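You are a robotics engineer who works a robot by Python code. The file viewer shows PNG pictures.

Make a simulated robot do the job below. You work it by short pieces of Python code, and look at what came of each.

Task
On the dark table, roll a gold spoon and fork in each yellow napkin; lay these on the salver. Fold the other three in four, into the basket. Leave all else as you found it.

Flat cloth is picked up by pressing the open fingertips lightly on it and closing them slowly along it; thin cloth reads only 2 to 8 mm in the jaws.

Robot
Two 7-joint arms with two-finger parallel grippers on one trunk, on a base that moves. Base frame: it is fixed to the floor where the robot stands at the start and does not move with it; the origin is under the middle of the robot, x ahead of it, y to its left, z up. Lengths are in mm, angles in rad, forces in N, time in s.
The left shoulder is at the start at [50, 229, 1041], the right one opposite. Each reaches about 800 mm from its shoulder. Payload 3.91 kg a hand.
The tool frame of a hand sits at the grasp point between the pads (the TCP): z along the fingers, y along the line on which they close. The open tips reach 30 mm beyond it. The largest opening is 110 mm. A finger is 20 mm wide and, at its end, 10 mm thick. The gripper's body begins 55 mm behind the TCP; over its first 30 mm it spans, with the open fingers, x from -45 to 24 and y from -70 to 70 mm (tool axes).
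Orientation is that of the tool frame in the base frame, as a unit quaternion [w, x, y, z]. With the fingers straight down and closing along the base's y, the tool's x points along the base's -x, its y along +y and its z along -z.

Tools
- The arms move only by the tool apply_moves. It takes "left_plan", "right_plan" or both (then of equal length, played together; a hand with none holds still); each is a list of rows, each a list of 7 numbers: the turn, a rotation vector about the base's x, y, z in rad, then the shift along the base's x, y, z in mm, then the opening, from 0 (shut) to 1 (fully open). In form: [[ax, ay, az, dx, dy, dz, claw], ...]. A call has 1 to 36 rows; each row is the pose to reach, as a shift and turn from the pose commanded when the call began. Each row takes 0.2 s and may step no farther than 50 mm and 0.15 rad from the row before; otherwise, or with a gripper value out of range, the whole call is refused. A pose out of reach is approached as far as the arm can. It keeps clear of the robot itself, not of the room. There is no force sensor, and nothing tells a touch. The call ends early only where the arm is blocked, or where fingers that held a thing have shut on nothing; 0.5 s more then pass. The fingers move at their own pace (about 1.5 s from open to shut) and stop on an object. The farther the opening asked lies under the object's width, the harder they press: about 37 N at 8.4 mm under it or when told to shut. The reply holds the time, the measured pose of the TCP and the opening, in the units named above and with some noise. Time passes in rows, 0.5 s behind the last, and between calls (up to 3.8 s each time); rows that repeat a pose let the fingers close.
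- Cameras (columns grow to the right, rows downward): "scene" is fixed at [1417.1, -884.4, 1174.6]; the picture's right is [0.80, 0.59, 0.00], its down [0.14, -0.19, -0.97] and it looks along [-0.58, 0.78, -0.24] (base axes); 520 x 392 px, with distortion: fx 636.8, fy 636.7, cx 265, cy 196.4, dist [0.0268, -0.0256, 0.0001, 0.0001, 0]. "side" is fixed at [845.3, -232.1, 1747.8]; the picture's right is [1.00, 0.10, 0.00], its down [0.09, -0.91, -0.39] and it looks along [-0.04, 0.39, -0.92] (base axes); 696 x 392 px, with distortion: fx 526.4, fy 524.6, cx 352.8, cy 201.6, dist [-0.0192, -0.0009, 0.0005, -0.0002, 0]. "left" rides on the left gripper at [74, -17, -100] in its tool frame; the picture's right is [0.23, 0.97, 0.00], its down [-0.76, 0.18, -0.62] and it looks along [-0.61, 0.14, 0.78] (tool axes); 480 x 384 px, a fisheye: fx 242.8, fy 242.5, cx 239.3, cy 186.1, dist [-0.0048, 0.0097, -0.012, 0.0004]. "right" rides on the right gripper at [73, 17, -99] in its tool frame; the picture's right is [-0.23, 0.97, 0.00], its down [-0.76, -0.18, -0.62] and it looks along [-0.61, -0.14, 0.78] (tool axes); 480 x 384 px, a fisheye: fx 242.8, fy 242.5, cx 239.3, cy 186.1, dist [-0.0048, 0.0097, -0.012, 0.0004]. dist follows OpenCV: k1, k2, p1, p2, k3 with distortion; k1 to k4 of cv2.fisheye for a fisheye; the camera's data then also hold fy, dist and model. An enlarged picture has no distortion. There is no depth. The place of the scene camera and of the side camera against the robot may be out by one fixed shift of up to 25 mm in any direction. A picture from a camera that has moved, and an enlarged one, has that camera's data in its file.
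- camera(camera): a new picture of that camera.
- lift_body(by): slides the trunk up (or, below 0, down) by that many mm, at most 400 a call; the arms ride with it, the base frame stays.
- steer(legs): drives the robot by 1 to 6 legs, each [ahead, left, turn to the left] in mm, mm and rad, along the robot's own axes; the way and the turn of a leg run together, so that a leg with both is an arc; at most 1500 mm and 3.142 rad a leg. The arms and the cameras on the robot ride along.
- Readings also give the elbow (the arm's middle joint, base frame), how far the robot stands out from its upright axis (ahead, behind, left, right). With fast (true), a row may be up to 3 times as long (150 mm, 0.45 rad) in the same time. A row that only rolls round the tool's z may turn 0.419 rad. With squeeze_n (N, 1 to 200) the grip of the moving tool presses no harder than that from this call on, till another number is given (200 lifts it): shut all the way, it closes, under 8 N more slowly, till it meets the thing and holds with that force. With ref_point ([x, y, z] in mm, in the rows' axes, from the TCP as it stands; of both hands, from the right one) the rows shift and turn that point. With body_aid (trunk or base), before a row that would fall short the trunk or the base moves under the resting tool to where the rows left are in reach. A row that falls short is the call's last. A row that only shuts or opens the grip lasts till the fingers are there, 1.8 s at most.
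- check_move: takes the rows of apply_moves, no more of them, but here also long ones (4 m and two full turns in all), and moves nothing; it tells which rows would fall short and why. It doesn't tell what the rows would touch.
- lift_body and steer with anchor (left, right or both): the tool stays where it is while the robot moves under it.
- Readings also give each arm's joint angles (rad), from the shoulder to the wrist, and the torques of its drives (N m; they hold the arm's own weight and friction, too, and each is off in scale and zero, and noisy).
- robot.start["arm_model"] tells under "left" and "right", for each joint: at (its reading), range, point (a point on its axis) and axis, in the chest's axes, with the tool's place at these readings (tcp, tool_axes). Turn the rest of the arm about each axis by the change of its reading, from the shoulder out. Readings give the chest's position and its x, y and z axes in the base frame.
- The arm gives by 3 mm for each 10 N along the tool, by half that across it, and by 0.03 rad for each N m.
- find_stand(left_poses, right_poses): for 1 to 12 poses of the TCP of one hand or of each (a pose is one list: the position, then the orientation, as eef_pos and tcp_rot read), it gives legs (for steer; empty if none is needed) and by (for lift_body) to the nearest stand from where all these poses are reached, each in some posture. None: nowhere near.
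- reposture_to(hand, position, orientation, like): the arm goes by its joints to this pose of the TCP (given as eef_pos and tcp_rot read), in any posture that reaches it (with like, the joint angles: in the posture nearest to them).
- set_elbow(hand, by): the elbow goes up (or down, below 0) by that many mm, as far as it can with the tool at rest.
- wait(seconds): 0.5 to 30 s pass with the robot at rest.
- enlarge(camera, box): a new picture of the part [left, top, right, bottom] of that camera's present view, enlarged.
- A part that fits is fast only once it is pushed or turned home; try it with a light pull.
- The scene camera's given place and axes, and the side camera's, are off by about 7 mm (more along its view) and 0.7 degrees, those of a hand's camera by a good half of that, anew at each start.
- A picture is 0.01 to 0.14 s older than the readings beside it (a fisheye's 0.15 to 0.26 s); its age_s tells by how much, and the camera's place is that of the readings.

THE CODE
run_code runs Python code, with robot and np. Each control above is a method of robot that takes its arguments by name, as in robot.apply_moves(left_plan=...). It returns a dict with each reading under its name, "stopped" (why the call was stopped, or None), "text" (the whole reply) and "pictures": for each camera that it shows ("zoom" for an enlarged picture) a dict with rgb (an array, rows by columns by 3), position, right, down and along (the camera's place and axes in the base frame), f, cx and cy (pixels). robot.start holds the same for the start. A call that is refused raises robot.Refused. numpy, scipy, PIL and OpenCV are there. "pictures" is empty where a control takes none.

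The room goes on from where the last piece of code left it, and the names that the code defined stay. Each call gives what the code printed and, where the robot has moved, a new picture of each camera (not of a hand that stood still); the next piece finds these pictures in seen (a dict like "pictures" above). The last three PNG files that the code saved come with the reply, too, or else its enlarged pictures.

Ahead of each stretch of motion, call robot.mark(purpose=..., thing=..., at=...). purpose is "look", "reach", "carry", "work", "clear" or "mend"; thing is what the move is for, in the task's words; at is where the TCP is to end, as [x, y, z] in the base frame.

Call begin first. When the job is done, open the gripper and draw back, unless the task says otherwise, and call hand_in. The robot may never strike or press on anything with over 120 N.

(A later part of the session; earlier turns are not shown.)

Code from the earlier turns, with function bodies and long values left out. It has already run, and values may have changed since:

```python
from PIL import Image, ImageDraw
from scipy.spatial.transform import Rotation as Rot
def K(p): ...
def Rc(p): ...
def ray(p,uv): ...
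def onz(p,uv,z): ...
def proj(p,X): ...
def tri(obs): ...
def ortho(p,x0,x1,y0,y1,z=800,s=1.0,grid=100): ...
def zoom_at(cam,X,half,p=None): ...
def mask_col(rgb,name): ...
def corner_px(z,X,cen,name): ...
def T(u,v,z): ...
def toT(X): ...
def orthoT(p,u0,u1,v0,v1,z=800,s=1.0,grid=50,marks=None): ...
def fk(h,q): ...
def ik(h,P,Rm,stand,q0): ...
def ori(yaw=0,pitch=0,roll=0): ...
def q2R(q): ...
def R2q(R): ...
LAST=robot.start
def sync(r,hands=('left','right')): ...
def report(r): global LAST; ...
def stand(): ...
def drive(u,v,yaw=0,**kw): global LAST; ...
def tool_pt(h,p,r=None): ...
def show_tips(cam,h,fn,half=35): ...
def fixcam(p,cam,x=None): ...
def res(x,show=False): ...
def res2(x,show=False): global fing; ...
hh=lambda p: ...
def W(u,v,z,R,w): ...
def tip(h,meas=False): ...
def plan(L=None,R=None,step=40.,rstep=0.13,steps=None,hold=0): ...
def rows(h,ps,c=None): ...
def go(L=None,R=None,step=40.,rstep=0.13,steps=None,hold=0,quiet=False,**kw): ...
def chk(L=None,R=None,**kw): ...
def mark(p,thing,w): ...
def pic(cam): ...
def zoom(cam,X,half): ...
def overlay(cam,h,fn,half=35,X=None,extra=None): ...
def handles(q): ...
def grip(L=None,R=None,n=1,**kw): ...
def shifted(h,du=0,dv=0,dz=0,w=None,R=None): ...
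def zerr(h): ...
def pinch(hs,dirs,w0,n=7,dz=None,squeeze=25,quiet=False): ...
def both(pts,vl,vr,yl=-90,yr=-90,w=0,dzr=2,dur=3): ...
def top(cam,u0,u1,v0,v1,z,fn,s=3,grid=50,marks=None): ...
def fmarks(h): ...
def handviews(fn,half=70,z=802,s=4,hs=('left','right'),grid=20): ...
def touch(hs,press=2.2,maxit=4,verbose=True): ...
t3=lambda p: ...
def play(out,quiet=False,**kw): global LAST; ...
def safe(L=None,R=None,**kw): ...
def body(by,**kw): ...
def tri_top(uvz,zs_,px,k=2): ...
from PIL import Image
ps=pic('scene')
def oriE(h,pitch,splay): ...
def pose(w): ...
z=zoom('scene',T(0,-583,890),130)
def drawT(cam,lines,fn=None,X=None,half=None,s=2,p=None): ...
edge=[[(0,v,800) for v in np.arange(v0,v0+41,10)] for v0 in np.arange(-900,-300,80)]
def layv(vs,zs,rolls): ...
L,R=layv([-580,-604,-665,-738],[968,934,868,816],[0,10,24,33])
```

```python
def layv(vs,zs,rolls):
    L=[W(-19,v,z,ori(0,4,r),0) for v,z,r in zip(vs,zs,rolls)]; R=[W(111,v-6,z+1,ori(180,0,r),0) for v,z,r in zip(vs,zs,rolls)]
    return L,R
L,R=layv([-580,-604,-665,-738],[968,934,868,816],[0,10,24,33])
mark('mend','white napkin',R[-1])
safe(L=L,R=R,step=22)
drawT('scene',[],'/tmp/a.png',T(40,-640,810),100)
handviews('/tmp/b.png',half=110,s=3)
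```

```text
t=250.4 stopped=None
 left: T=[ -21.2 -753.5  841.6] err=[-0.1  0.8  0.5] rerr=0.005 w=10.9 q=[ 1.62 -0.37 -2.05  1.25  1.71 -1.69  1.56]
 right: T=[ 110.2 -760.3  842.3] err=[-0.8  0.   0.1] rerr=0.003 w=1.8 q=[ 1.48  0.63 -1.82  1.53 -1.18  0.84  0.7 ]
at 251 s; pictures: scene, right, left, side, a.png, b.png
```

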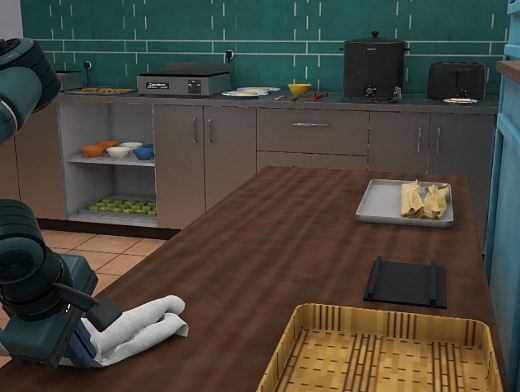

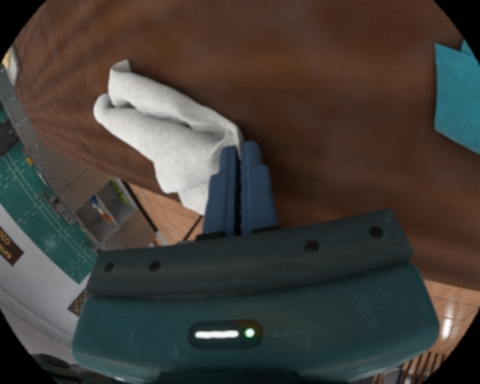

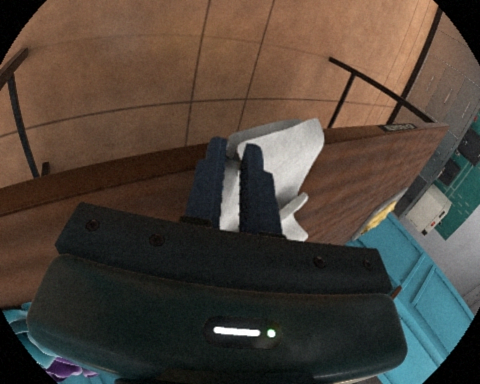

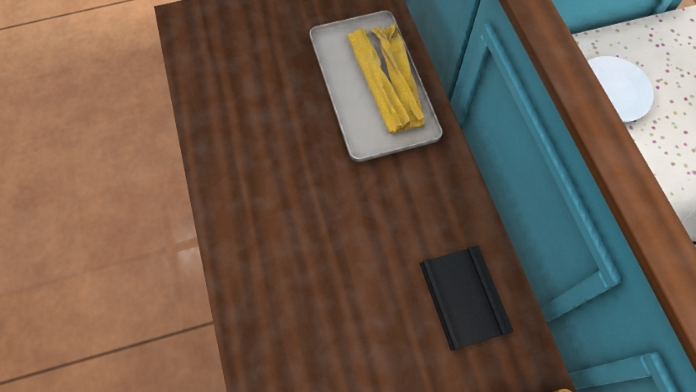

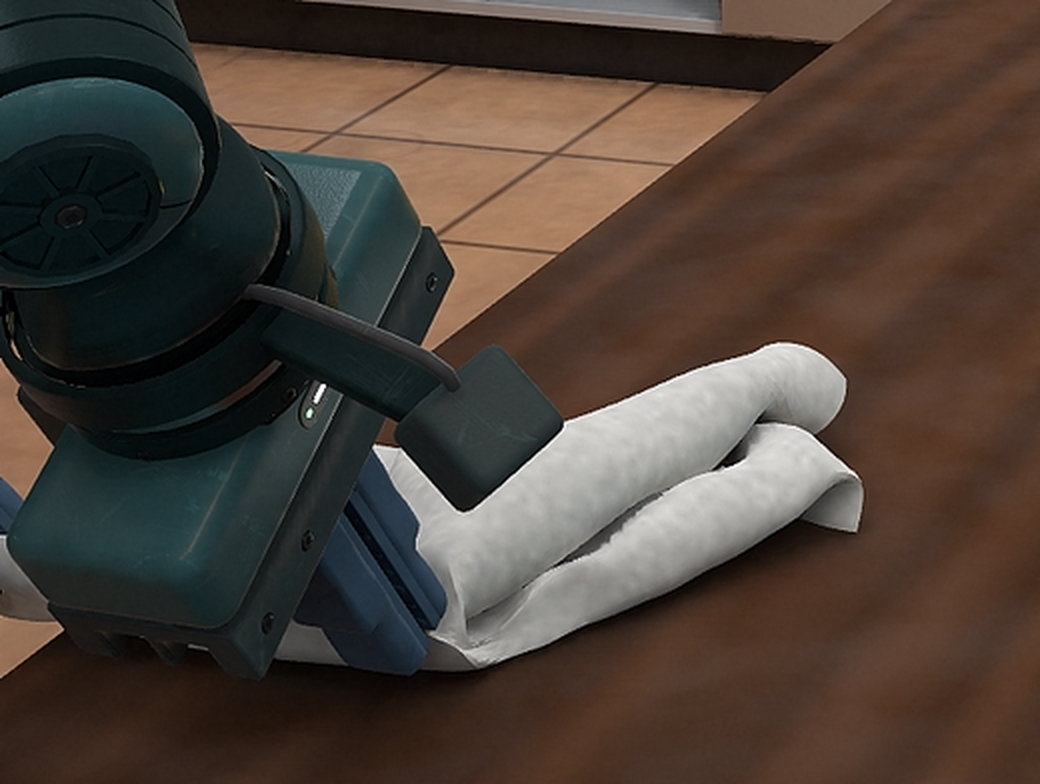

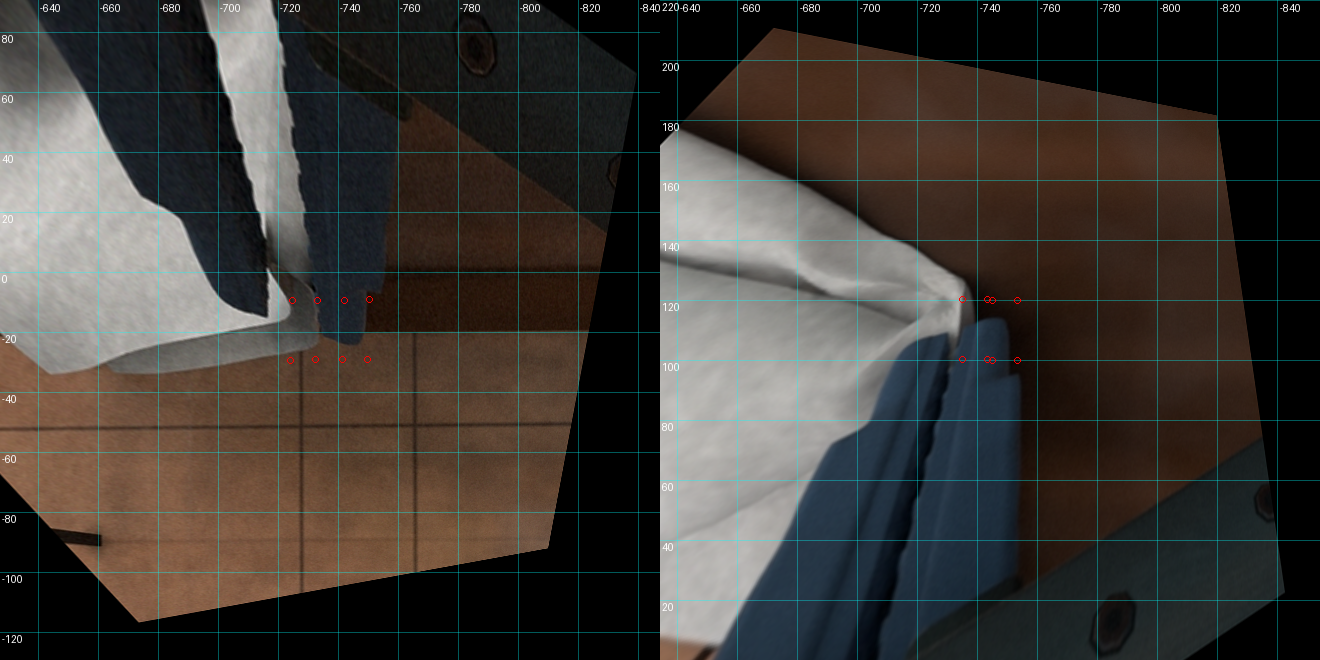

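```python
drawT('left',[],'/tmp/a.png',T(-15,-670,802),75)
drawT('right',[],'/tmp/b.png',T(40,-640,802),85)
top('right',-80,260,-800,-480,802,'/tmp/c.png',s=3,grid=40)
```

```text
at 251 s; pictures: a.png, b.png, c.png
```

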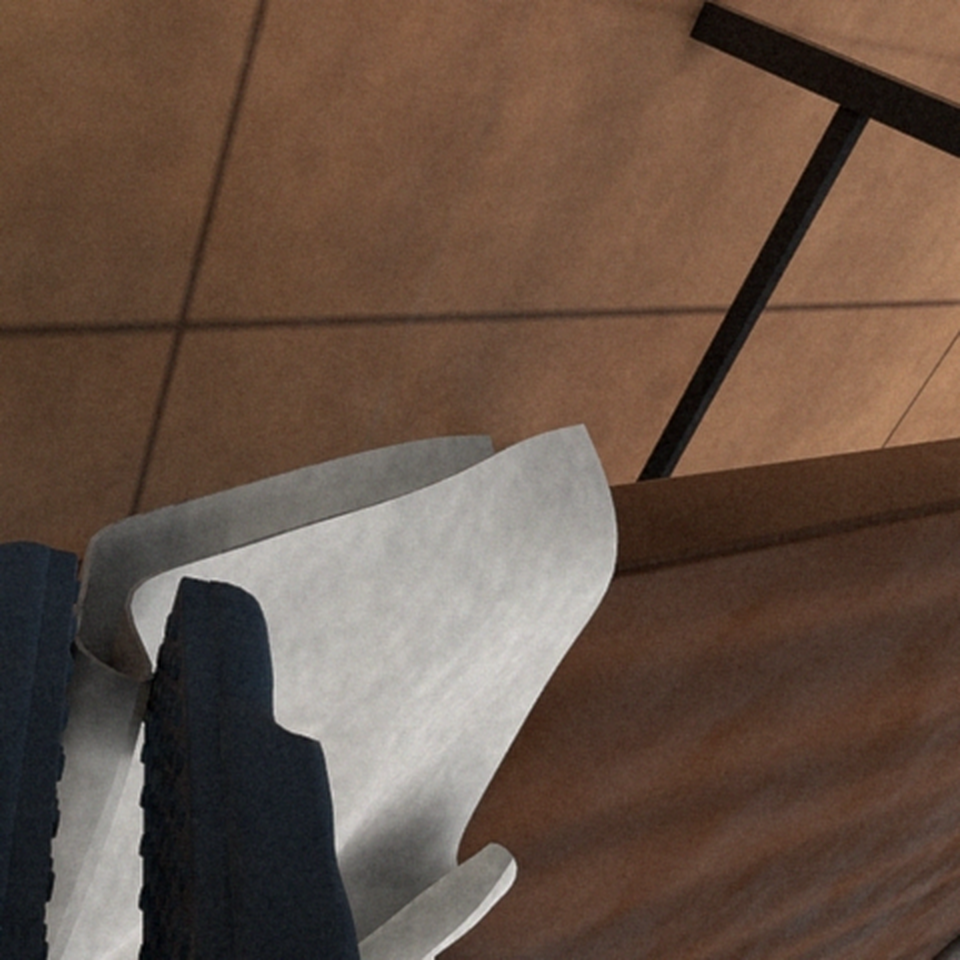

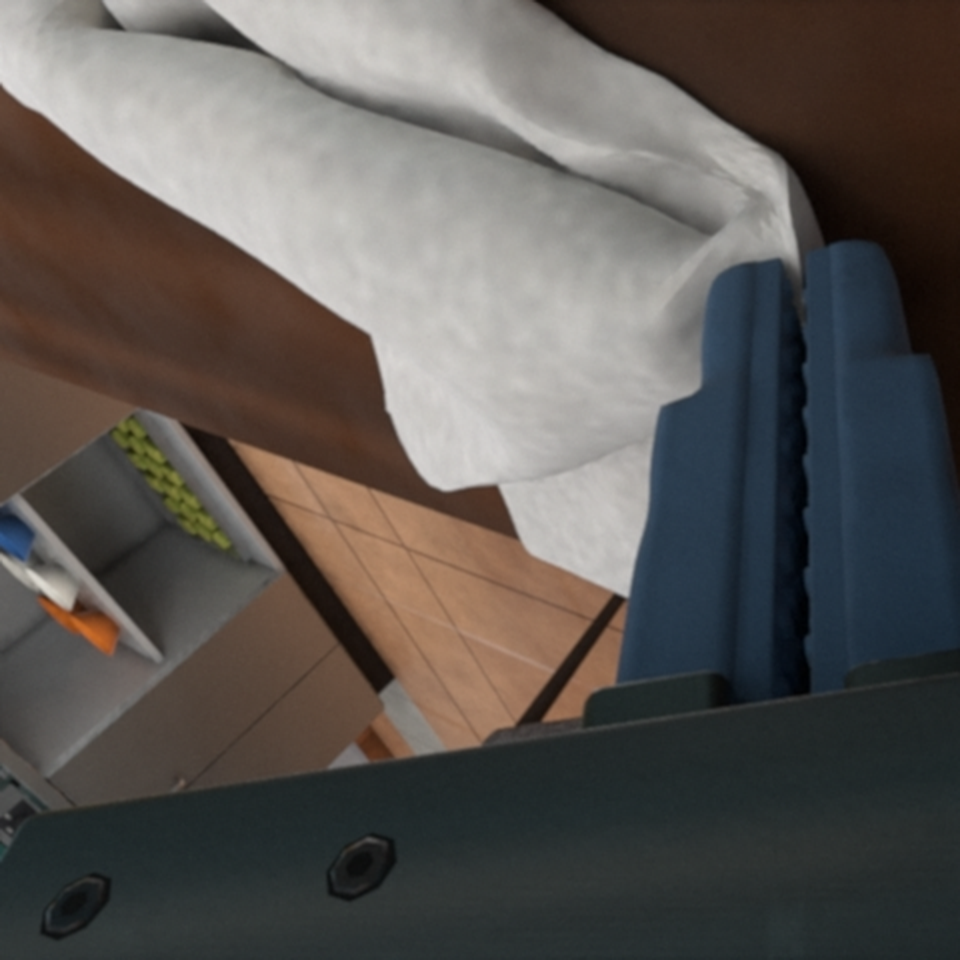

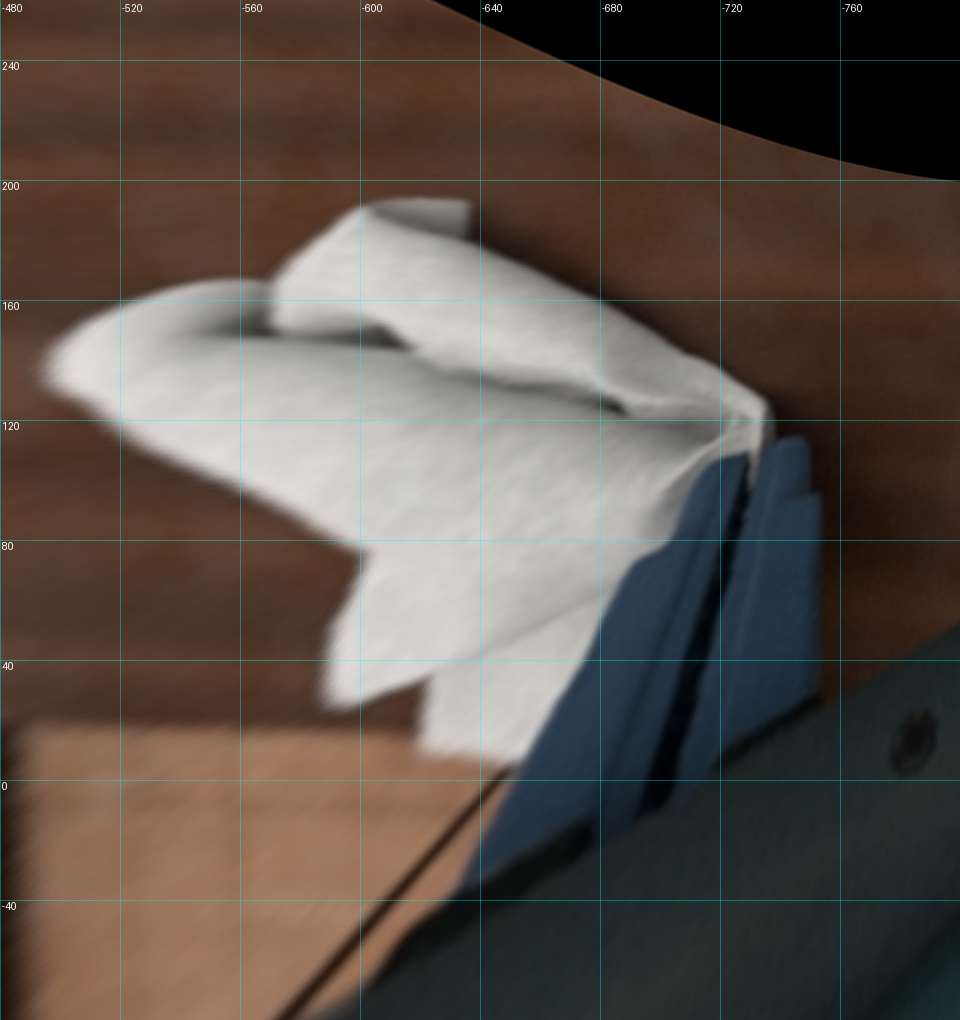

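```python
mark('clear','white napkin',W(-60,-760,890,ori(0,4,25),30))
safe(L=[shifted('left',w=26)],R=[shifted('right',w=20)],quiet=True)
L=[shifted('left',du=-8,dv=-16,dz=24,w=28),W(-60,-720,885,ori(-15,14,14),45)]
R=[shifted('right',dv=-16,dz=24,w=22),W(90,-815,915,ori(170,10,22),45)]
safe(L=L,R=R,steps=[20,40])
qR=np.array(LAST['right_joint angles'])
wr=W(-80,-765,850,oriE('right',62,14),60); wl=W(-70,-628,822,oriE('left',65,14),60)
qt,e=ik('right',wr[0],wr[1].as_matrix(),(-391,-688,1121),np.array([1.38,0.39,-2.4,2.26,-0.26,-1.63,0.59])); print(qt.round(2),e)
def fkT(h,q):
    a,b,_=fk(h,q); x,y,th=LAST['robot x, y, heading']; Rb=Rot.from_euler('z',th).as_matrix(); C=np.array(LAST['chest position'])
    return C+Rb@a,Rot.from_matrix(Rb@b)
for s in np.linspace(0,1,8):
    P,Rm=fkT('right',qR+(qt-qR)*s); print(toT(P+Rm.apply([0,0,30.])).round())
chk(L=[wl])
```

```text
t=254.0 stopped=None
 left: T=[ -67.8 -727.5  913.9] err=[-0.6 -0.5  0.7] rerr=0.002 w=45.3 q=[ 1.83 -0.08 -1.85  1.89  1.58 -1.52  1.64]
 right: T=[  84.5 -827.   942.7] err=[-0.2 -0.9  0.3] rerr=0.006 w=45.0 q=[ 1.83  0.85 -1.92  1.89 -1.39  0.95  1.18]
[ 1.09  0.43 -2.24  2.46 -0.42 -1.96  0.31] 25.32486489672981
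[  90. -817.  915.]
[  49. -717.  902.]
[  13. -648.  911.]
[  -5. -614.  925.]
[  -9. -613.  924.]
[ -13. -640.  901.]
[ -32. -689.  866.]
[ -71. -753.  837.]
13 rows: left hand would fall short: row 8, 9, 10, 11, 12, 13 (row 8: the arm would meet the robot's body; short by 9.0 mm and 0.105 rad; no clear posture reaches the last pose from here; it does with the base -71.0 mm ahead and 71.0 to the left; it does with the tool turned by [-0.105, -0.017, -0.244] rad about the base axes; with body_aid the robot looks for a place from which the rows are in reach)
at 254 s; pictures: scene, right, left, side
```

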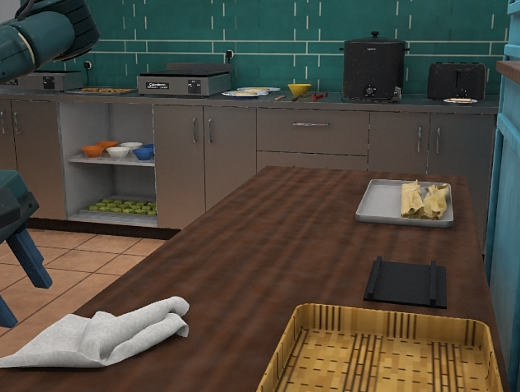

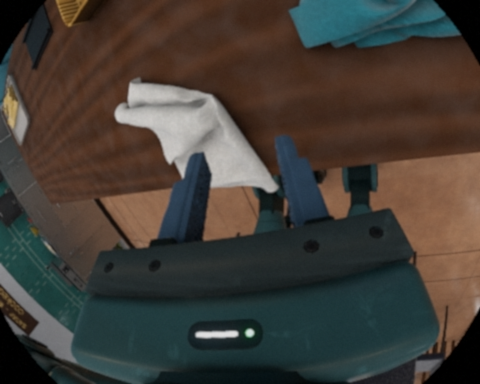

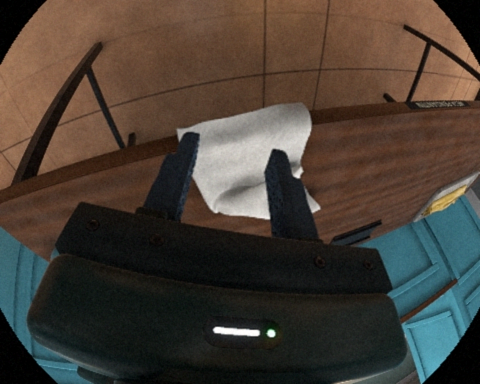

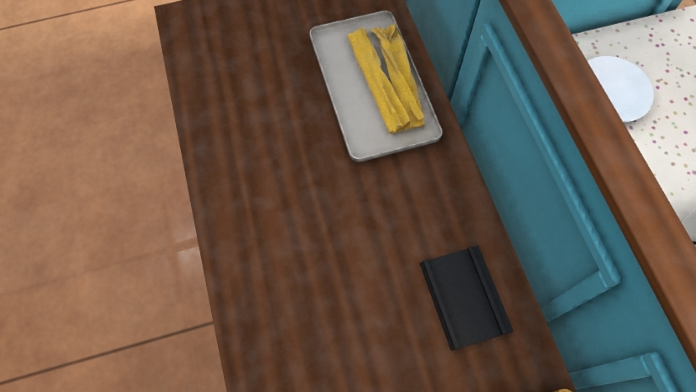

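```python
zl=zoom('left',T(0,-690,802),90); zr=zoom('right',T(10,-690,802),80); zs=zoom('scene',T(30,-660,802),80)
for z,f in((zl,'a'),(zr,'b'),(zs,'c')): Image.fromarray(z['rgb']).resize((z['rgb'].shape[1]*2,z['rgb'].shape[0]*2),Image.LANCZOS).save(f'/tmp/{f}.png')
```

```text
at 254 s; pictures: a.png, b.png, c.png
```

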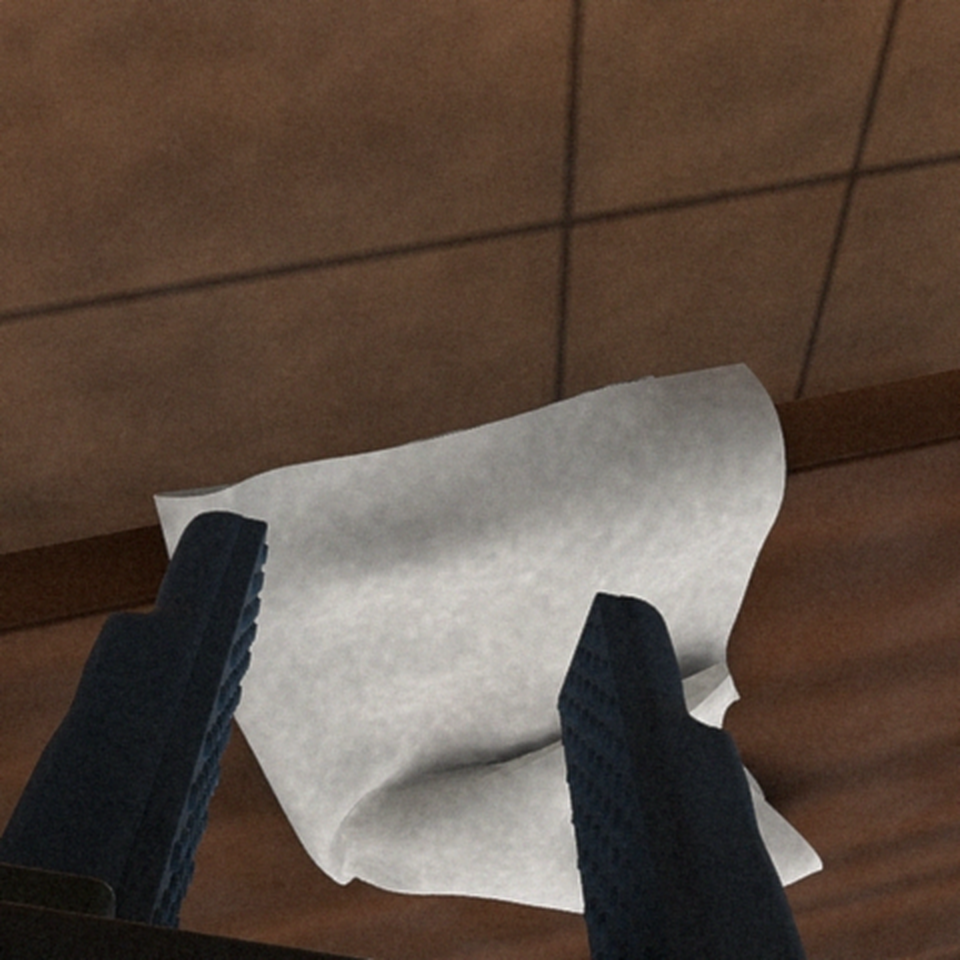

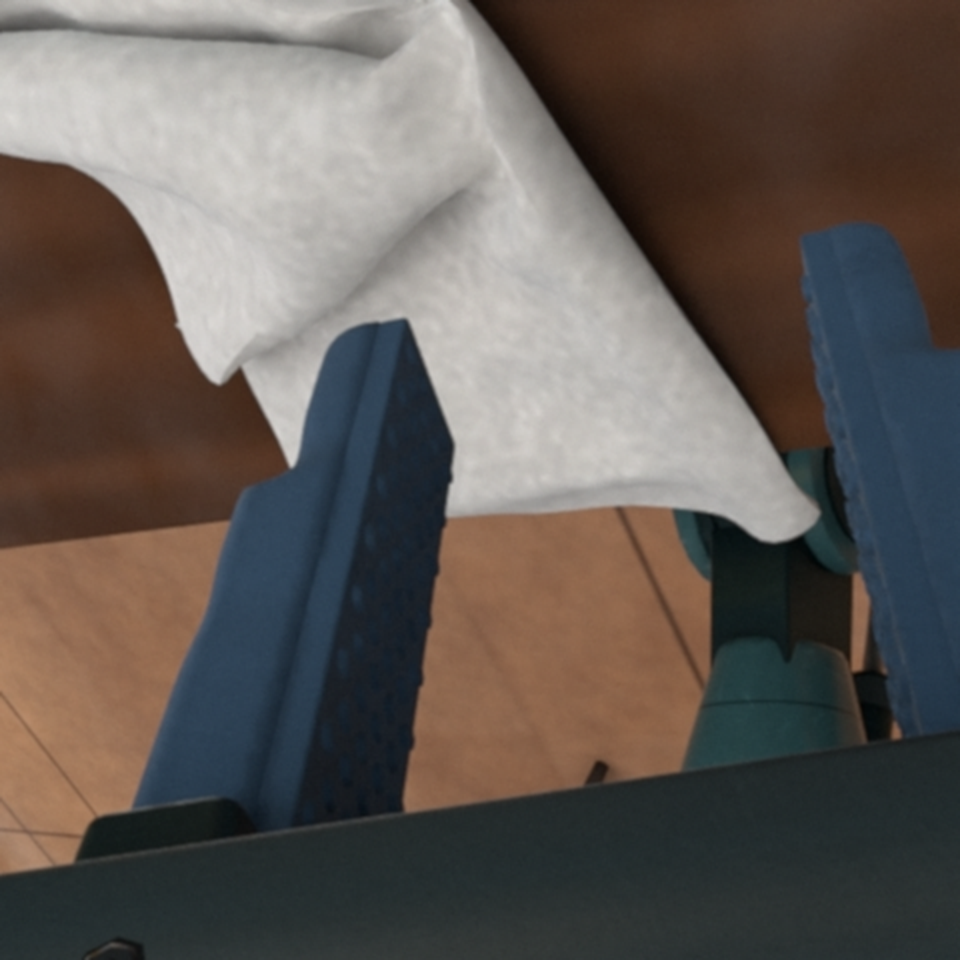

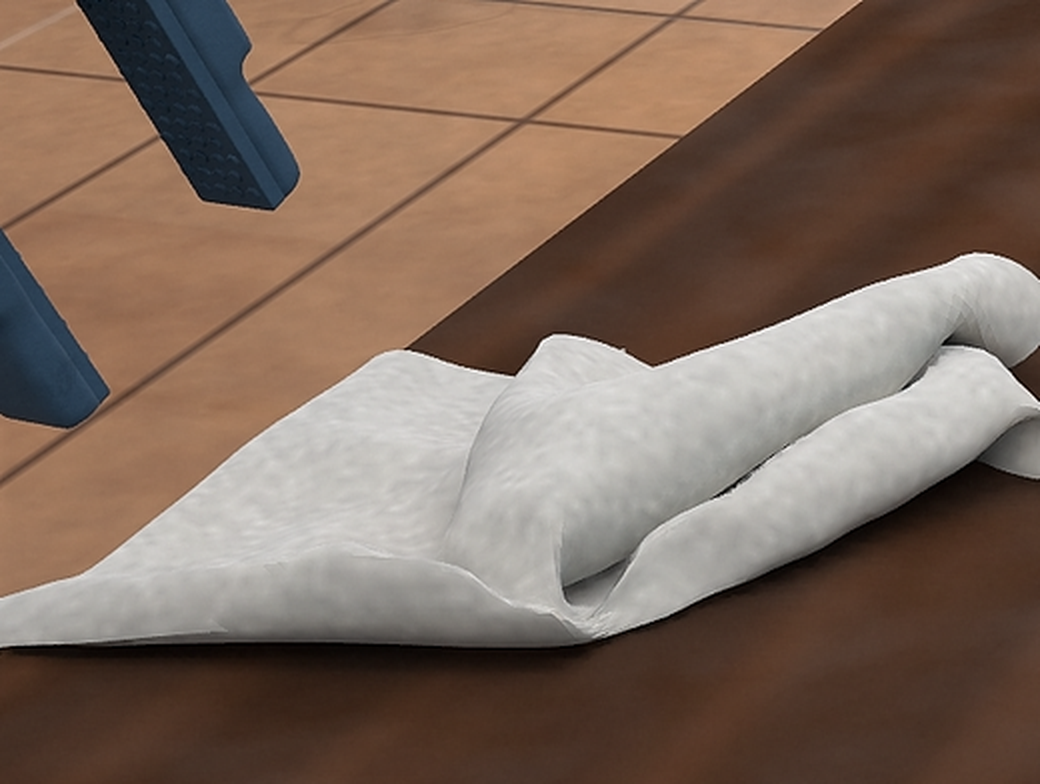

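```python
def px(a,b): return ((a+.5)/2-.5,(b+.5)/2-.5)
X,e=tri([(zl,px(155,494)),(zr,px(800,538))]); print('M',toT(X),e)
for n,uv in(('A',(745,364)),('B',(653,378)),('arch',(786,470))):
    print(n,[toT(np.array(onz(zl,px(*uv),z)).reshape(-1)[:3]).round() for z in(810,800,790,780,770,760)])
for pitch,splay,u in((60,35,-45),(65,35,-45),(65,25,-40),(70,35,-45),(60,25,-45)):
    wl=W(u,-620,805,oriE('left',pitch,splay),60); print(pitch,splay,u); chk(L=[W(-55,-640,860,oriE('left',30,splay),55),wl])
```

```text
M [ -21.49 -760.63  792.4 ] [0.25 0.25]
A [array([ -39., -632.,  810.]), array([ -32., -626.,  800.]), array([ -25., -621.,  790.]), array([ -18., -615.,  780.]), array([ -11., -609.,  770.]), array([  -4., -603.,  760.])]
B [array([ -40., -653.,  810.]), array([ -33., -648.,  800.]), array([ -26., -644.,  790.]), array([ -19., -639.,  780.]), array([ -12., -634.,  770.]), array([  -5., -630.,  760.])]
arch [array([  -8., -616.,  810.]), array([   0., -609.,  800.]), array([   9., -602.,  790.]), array([  18., -596.,  780.]), array([  26., -589.,  770.]), array([  35., -582.,  760.])]
60 35 -45
19 rows: left hand would fall short: row 16, 17, 18 (row 16: joint 4 at its end (1 is at the shoulder); short by 4.0 mm and 0.035 rad; another posture of the arm reaches the last pose; with body_aid the robot looks for a place from which the rows are in reach)
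65 35 -45
20 rows: left hand would fall short: row 17, 18, 19 (row 17: joint 4 at its end (1 is at the shoulder); short by 13.0 mm and 0.122 rad; another posture of the arm reaches the last pose; with body_aid the robot looks for a place from which the rows are in reach)
65 25 -40
18 rows: left hand would fall short: row 15, 16 (row 15: joint 4 at its end (1 is at the shoulder); short by 11.0 mm and 0.105 rad; another posture of the arm reaches the last pose; with body_aid the robot looks for a place from which the rows are in reach)
70 35 -45
20 rows: left hand would fall short: row 16, 17, 18, 19 (row 16: joint 4 at its end (1 is at the shoulder); short by 7.0 mm and 0.087 rad; another posture of the arm reaches the last pose; with body_aid the robot looks for a place from which the rows are in reach)
60 25 -45
18 rows: left hand would fall short: row 15, 16 (row 15: joint 4 at its end (1 is at the shoulder); short by 3.0 mm and 0.035 rad; another posture of the arm reaches the last pose; with body_aid the robot looks for a place from which the rows are in reach)
at 254 s; pictures: scene, side
```

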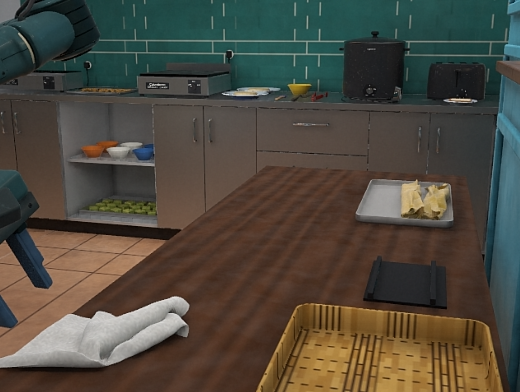

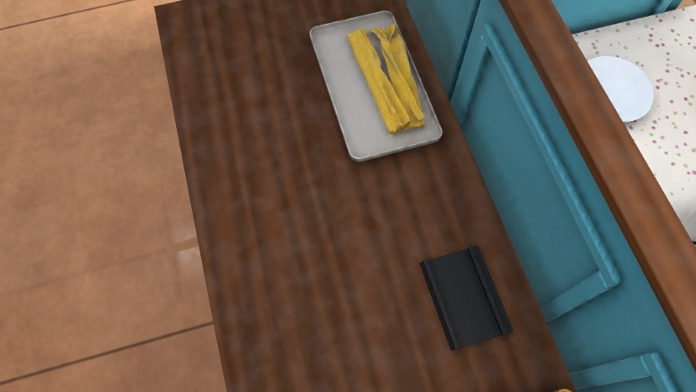

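```python
wl=W(-48,-622,803,oriE('left',68,20),60)
mark('reach','white napkin',wl)
drive(-457,-688)
print(tip('left'),tip('right'))
L=[W(-85,-650,860,oriE('left',25,20),55),wl]
chk(L=L)
qR=np.array(LAST['right_joint angles'])
wr=W(-62,-765,850,oriE('right',58,20),55)
qt,e=ik('right',wr[0],wr[1].as_matrix(),(-457,-688,1121),np.array([1.38,0.39,-2.4,2.26,-0.26,-1.63,0.59])); print(qt.round(2),e)
for s in np.linspace(0,1,8):
    P,Rm=fkT('right',qR+(qt-qR)*s); print(toT(P+Rm.apply([0,0,30.])).round())
```

```text
t=255.2 stopped=None
 left: T=[-132.6 -727.5  914.1] err=[0. 0. 0.] rerr=0.000 w=45.3 q=[ 1.83 -0.08 -1.85  1.89  1.58 -1.52  1.64]
 right: T=[  19.4 -827.3  942.5] err=[0. 0. 0.] rerr=0.000 w=45.0 q=[ 1.83  0.85 -1.92  1.89 -1.39  0.95  1.18]
stand (array([-452.  , -685.84]), np.float64(0.03701886292918477))
[-125.27 -720.38  885.88] [  24.66 -816.08  915.17]
19 rows: every row is in reach
[ 1.63  0.54 -2.38  2.45 -0.06 -1.41  0.5 ] 0.0011512720999475724
[  25. -817.  915.]
[ -13. -734.  916.]
[ -41. -676.  930.]
[ -51. -644.  942.]
[ -48. -638.  940.]
[ -41. -658.  919.]
[ -42. -701.  885.]
[ -59. -763.  852.]
at 255 s; pictures: scene, right, left, side
```

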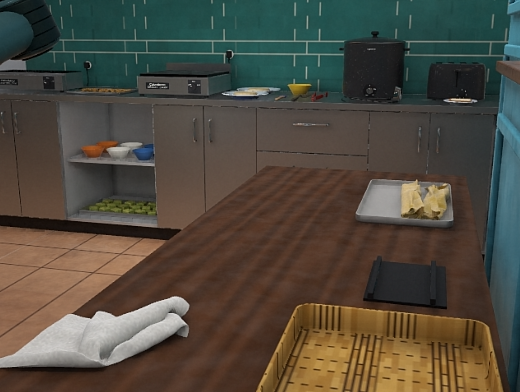

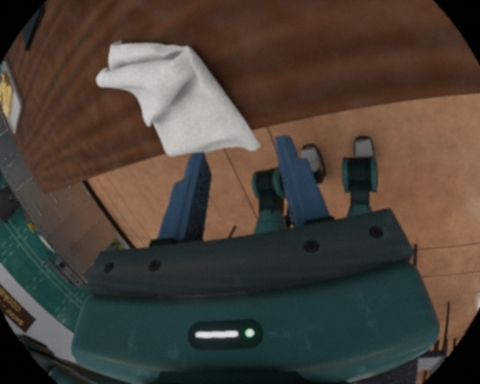

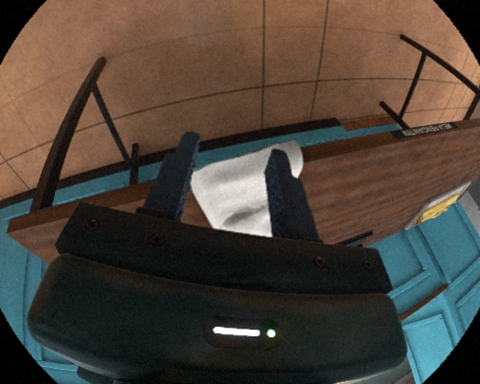

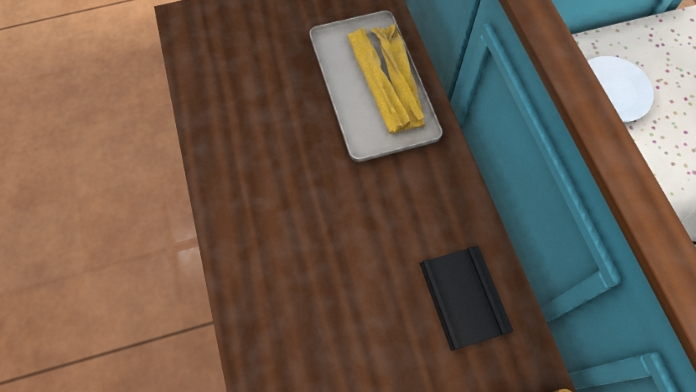

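```python
safe(L=L,quiet=True)
mark('reach','white napkin',wr)
p=pose(wr)
r=robot.reposture_to(hand='right',position=p[:3],orientation=p[3:],like=[float(x) for x in qt]); sync(r); report(r)
zl2=zoom('left',T(-5,-650,795),80); zr2=zoom('right',T(-10,-720,795),80)
for z,f in((zl2,'a'),(zr2,'b')): Image.fromarray(z['rgb']).resize((z['rgb'].shape[1]*2,z['rgb'].shape[0]*2),Image.LANCZOS).save(f'/tmp/{f}.png')
```

```text
t=263.0 stopped=None
 left: T=[ -74.7 -612.6  813.9] err=[0. 0. 0.] rerr=0.000 w=60.3 q=[ 1.32  0.52 -2.35  2.22 -0.44 -1.48  0.5 ]
 right: T=[ -86.8 -773.5  865.8] err=[0. 0. 0.] rerr=0.000 w=45.0 q=[ 1.56  0.58 -2.33  2.45 -0.1  -1.42  0.43]
at 263 s; pictures: scene, right, left, side, a.png, b.png
```

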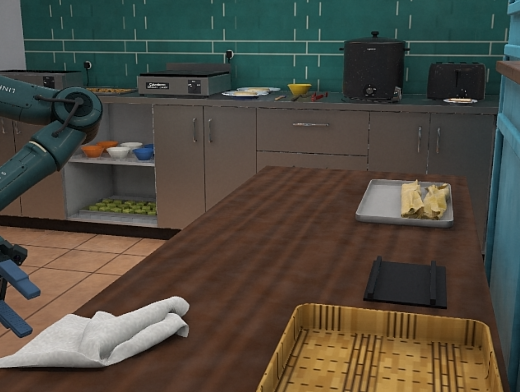

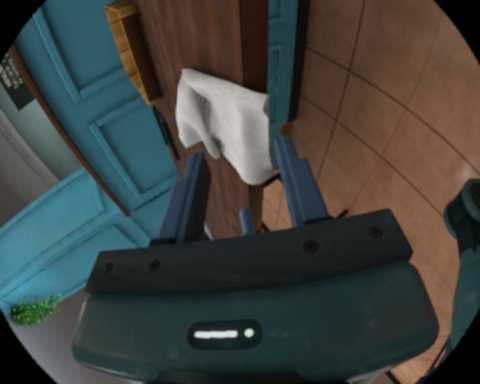

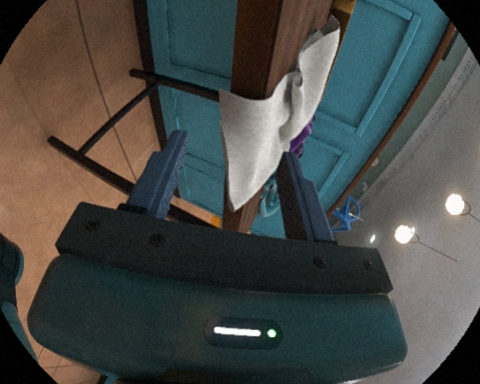

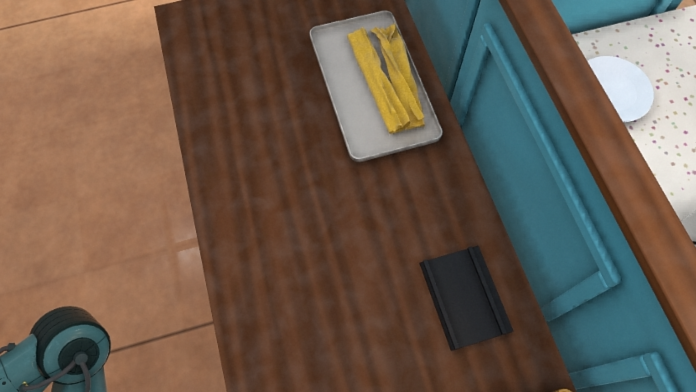

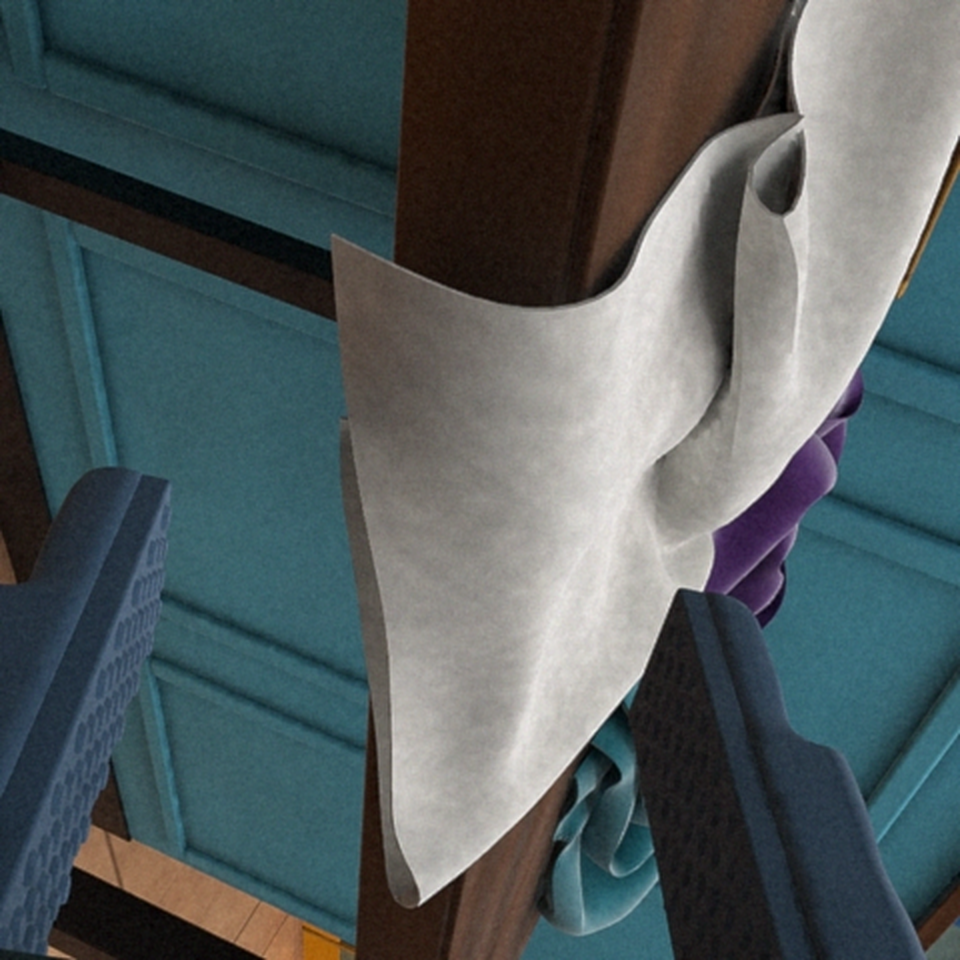

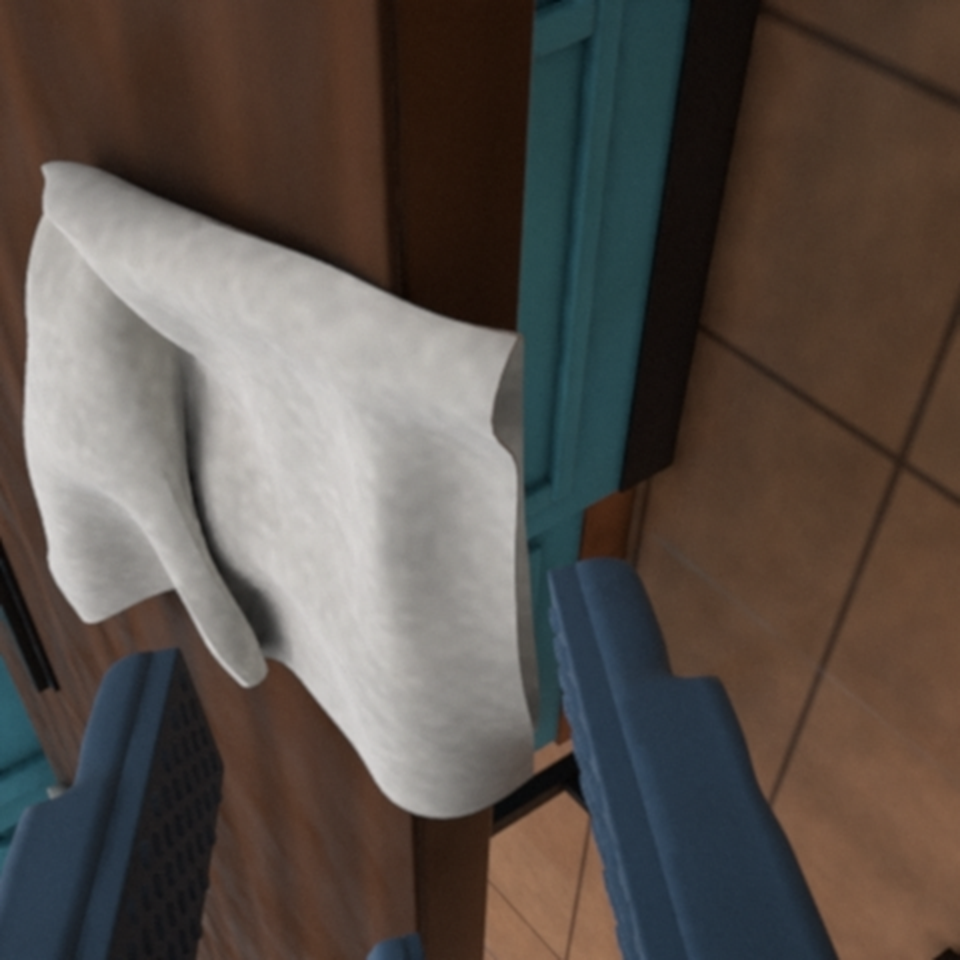

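```python
X,e=tri([(zl,px(745,364)),(zl2,px(331,235))]); print('A',toT(X).round(1),e)
X,e=tri([(zl,px(653,378)),(zl2,px(341,420))]); print('B',toT(X).round(1),e)
X,e=tri([(zl,px(155,494)),(zl2,px(416,906))]); print('M',toT(X).round(1),e)
X,e=tri([(zr2,px(518,334)),(zl2,px(416,906))]); print('M',toT(X).round(1),e)
X,e=tri([(zr2,px(518,334)),(zl,px(155,494))]); print('M',toT(X).round(1),e)
def onu(p,uv,u):
    o=toT(np.array(p['position'])); d=toT(np.array(p['position'])+ray(p,uv)[0])-o; return o+d*(u-o[0])/d[0]
def onv(p,uv,v):
    o=toT(np.array(p['position'])); d=toT(np.array(p['position'])+ray(p,uv)[0])-o; return o+d*(v-o[1])/d[1]
for u in(0,3,6):
    print(u,'L top',onu(zl2,px(590,200),u).round(1),'bot',onu(zl2,px(398,200),u).round(1),'| R top',onu(zr2,px(388,200),u).round(1),'bot',onu(zr2,px(524,200),u).round(1))
print([onv(zl2,px(*uv),-613).round(1) for uv in[(331,235),(420,277),(500,302),(560,307),(610,290),(640,250)]])
print(toT(np.array(zl2['position'])),toT(np.array(zr2['position'])))
```

```text
A [  -7.8 -606.4  767.5] [1.49 1.49]
B [ -11.4 -634.   771.6] [1.48 1.48]
M [ -20.1 -759.2  796.2] [3.38 3.38]
M [ -15.6 -766.5  793.9] [3.5 3.5]
M [ -13.9 -761.8  785.4] [1.96 1.96]
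0 L top [   0.  -593.   801.5] bot [   0.  -602.1  775.1] | R top [   0.  -785.3  803.6] bot [   0.  -776.2  776.7]
3 L top [   3.  -594.9  800.7] bot [   3.  -604.2  773.7] | R top [   3.  -783.3  801.6] bot [   3.  -774.   774.1]
6 L top [   6.  -596.8  799.9] bot [   6.  -606.3  772.4] | R top [   6.  -781.3  799.5] bot [   6.  -771.9  771.5]
[array([   2.7, -613. ,  763.6]), array([   0.7, -613. ,  778.9]), array([   1.6, -613. ,  791. ]), array([   5.2, -613. ,  798.8]), array([  12.7, -613. ,  803.6]), array([  24.1, -613. ,  804. ])]
[-145.02 -502.25  840.63] [-151.15 -885.84  907.31]
at 263 s; pictures: none, as the robot has not moved
```

```python
def oriS(h,pitch,splay):
    s=1 if h=='left' else -1
    return ori(-90*s,pitch)*Rot.from_euler('y',-splay,degrees=True)
print([ (toT(oriS(h,72,12).apply([0,0,1.])*100+T(0,0,0))).round() for h in('left','right')])
def WL(h,u,v,z,pitch,splay,w):
    """waypoint by the inner tip of the lower finger"""
    P=np.radians(pitch); return W(u+w/2*np.cos(P),v,z+w/2*np.sin(P),oriS(h,pitch,splay),w)
L=[WL('left',-30,-642,757,72,12,66),WL('left',-1,-648,756,72,12,66)]
R=[WL('right',-32,-756,782,70,12,48),WL('right',-3,-749,774,70,12,48)]
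chk(L=L,R=R,steps=[25,14])
```

```text
[array([ 93., -21., -30.]), array([ 93.,  21., -30.])]
5 rows: every row is in reach
at 263 s; pictures: scene, side
```

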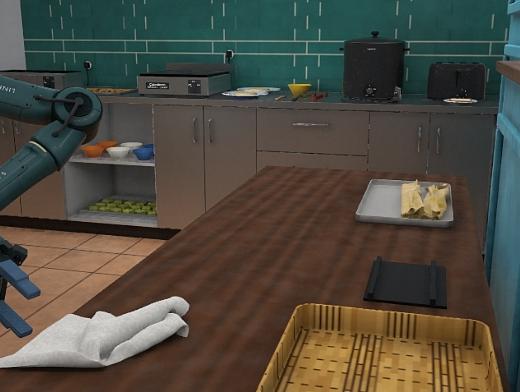

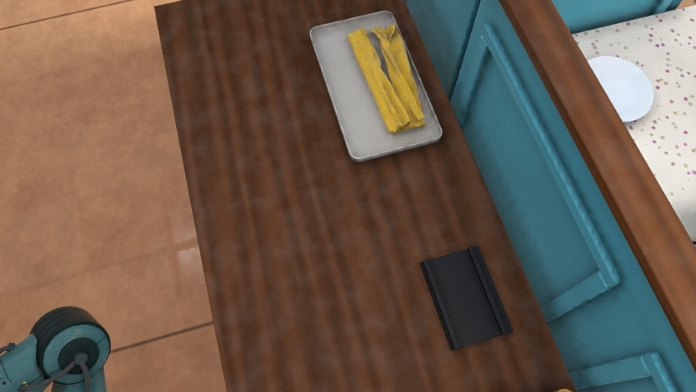

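```python
R=[WL('right',-34,-756,777,70,12,50),WL('right',-3,-749,770,70,12,52)]
mark('reach','white napkin',L[-1])
go(L=L,R=R,steps=[25,12])
def both(fa='/tmp/a.png',fb='/tmp/b.png',half=60,off=(0,0,30)):
    out=[]
    for h,f in(('left',fa),('right',fb)):
        z=zoom(h,tool_pt(h,list(off)),half); Image.fromarray(z['rgb']).resize((z['rgb'].shape[1]*2,z['rgb'].shape[0]*2),Image.LANCZOS).save(f); out.append(z)
    return out
zl3,zr3=both(half=85)
```

```text
t=264.7 stopped=None
 left: T=[ -18.6 -641.7  796.6] err=[0.2 0.  0.1] rerr=0.001 w=65.8 q=[ 1.13  0.45 -2.1   1.97 -0.43 -1.45  0.48]
 right: T=[ -21.4 -755.7  804.6] err=[ 0.3 -0.5  0.1] rerr=0.004 w=51.0 q=[ 1.2   0.52 -2.15  2.06 -0.4  -1.43  0.52]
at 265 s; pictures: scene, right, left, side, a.png, b.png
```

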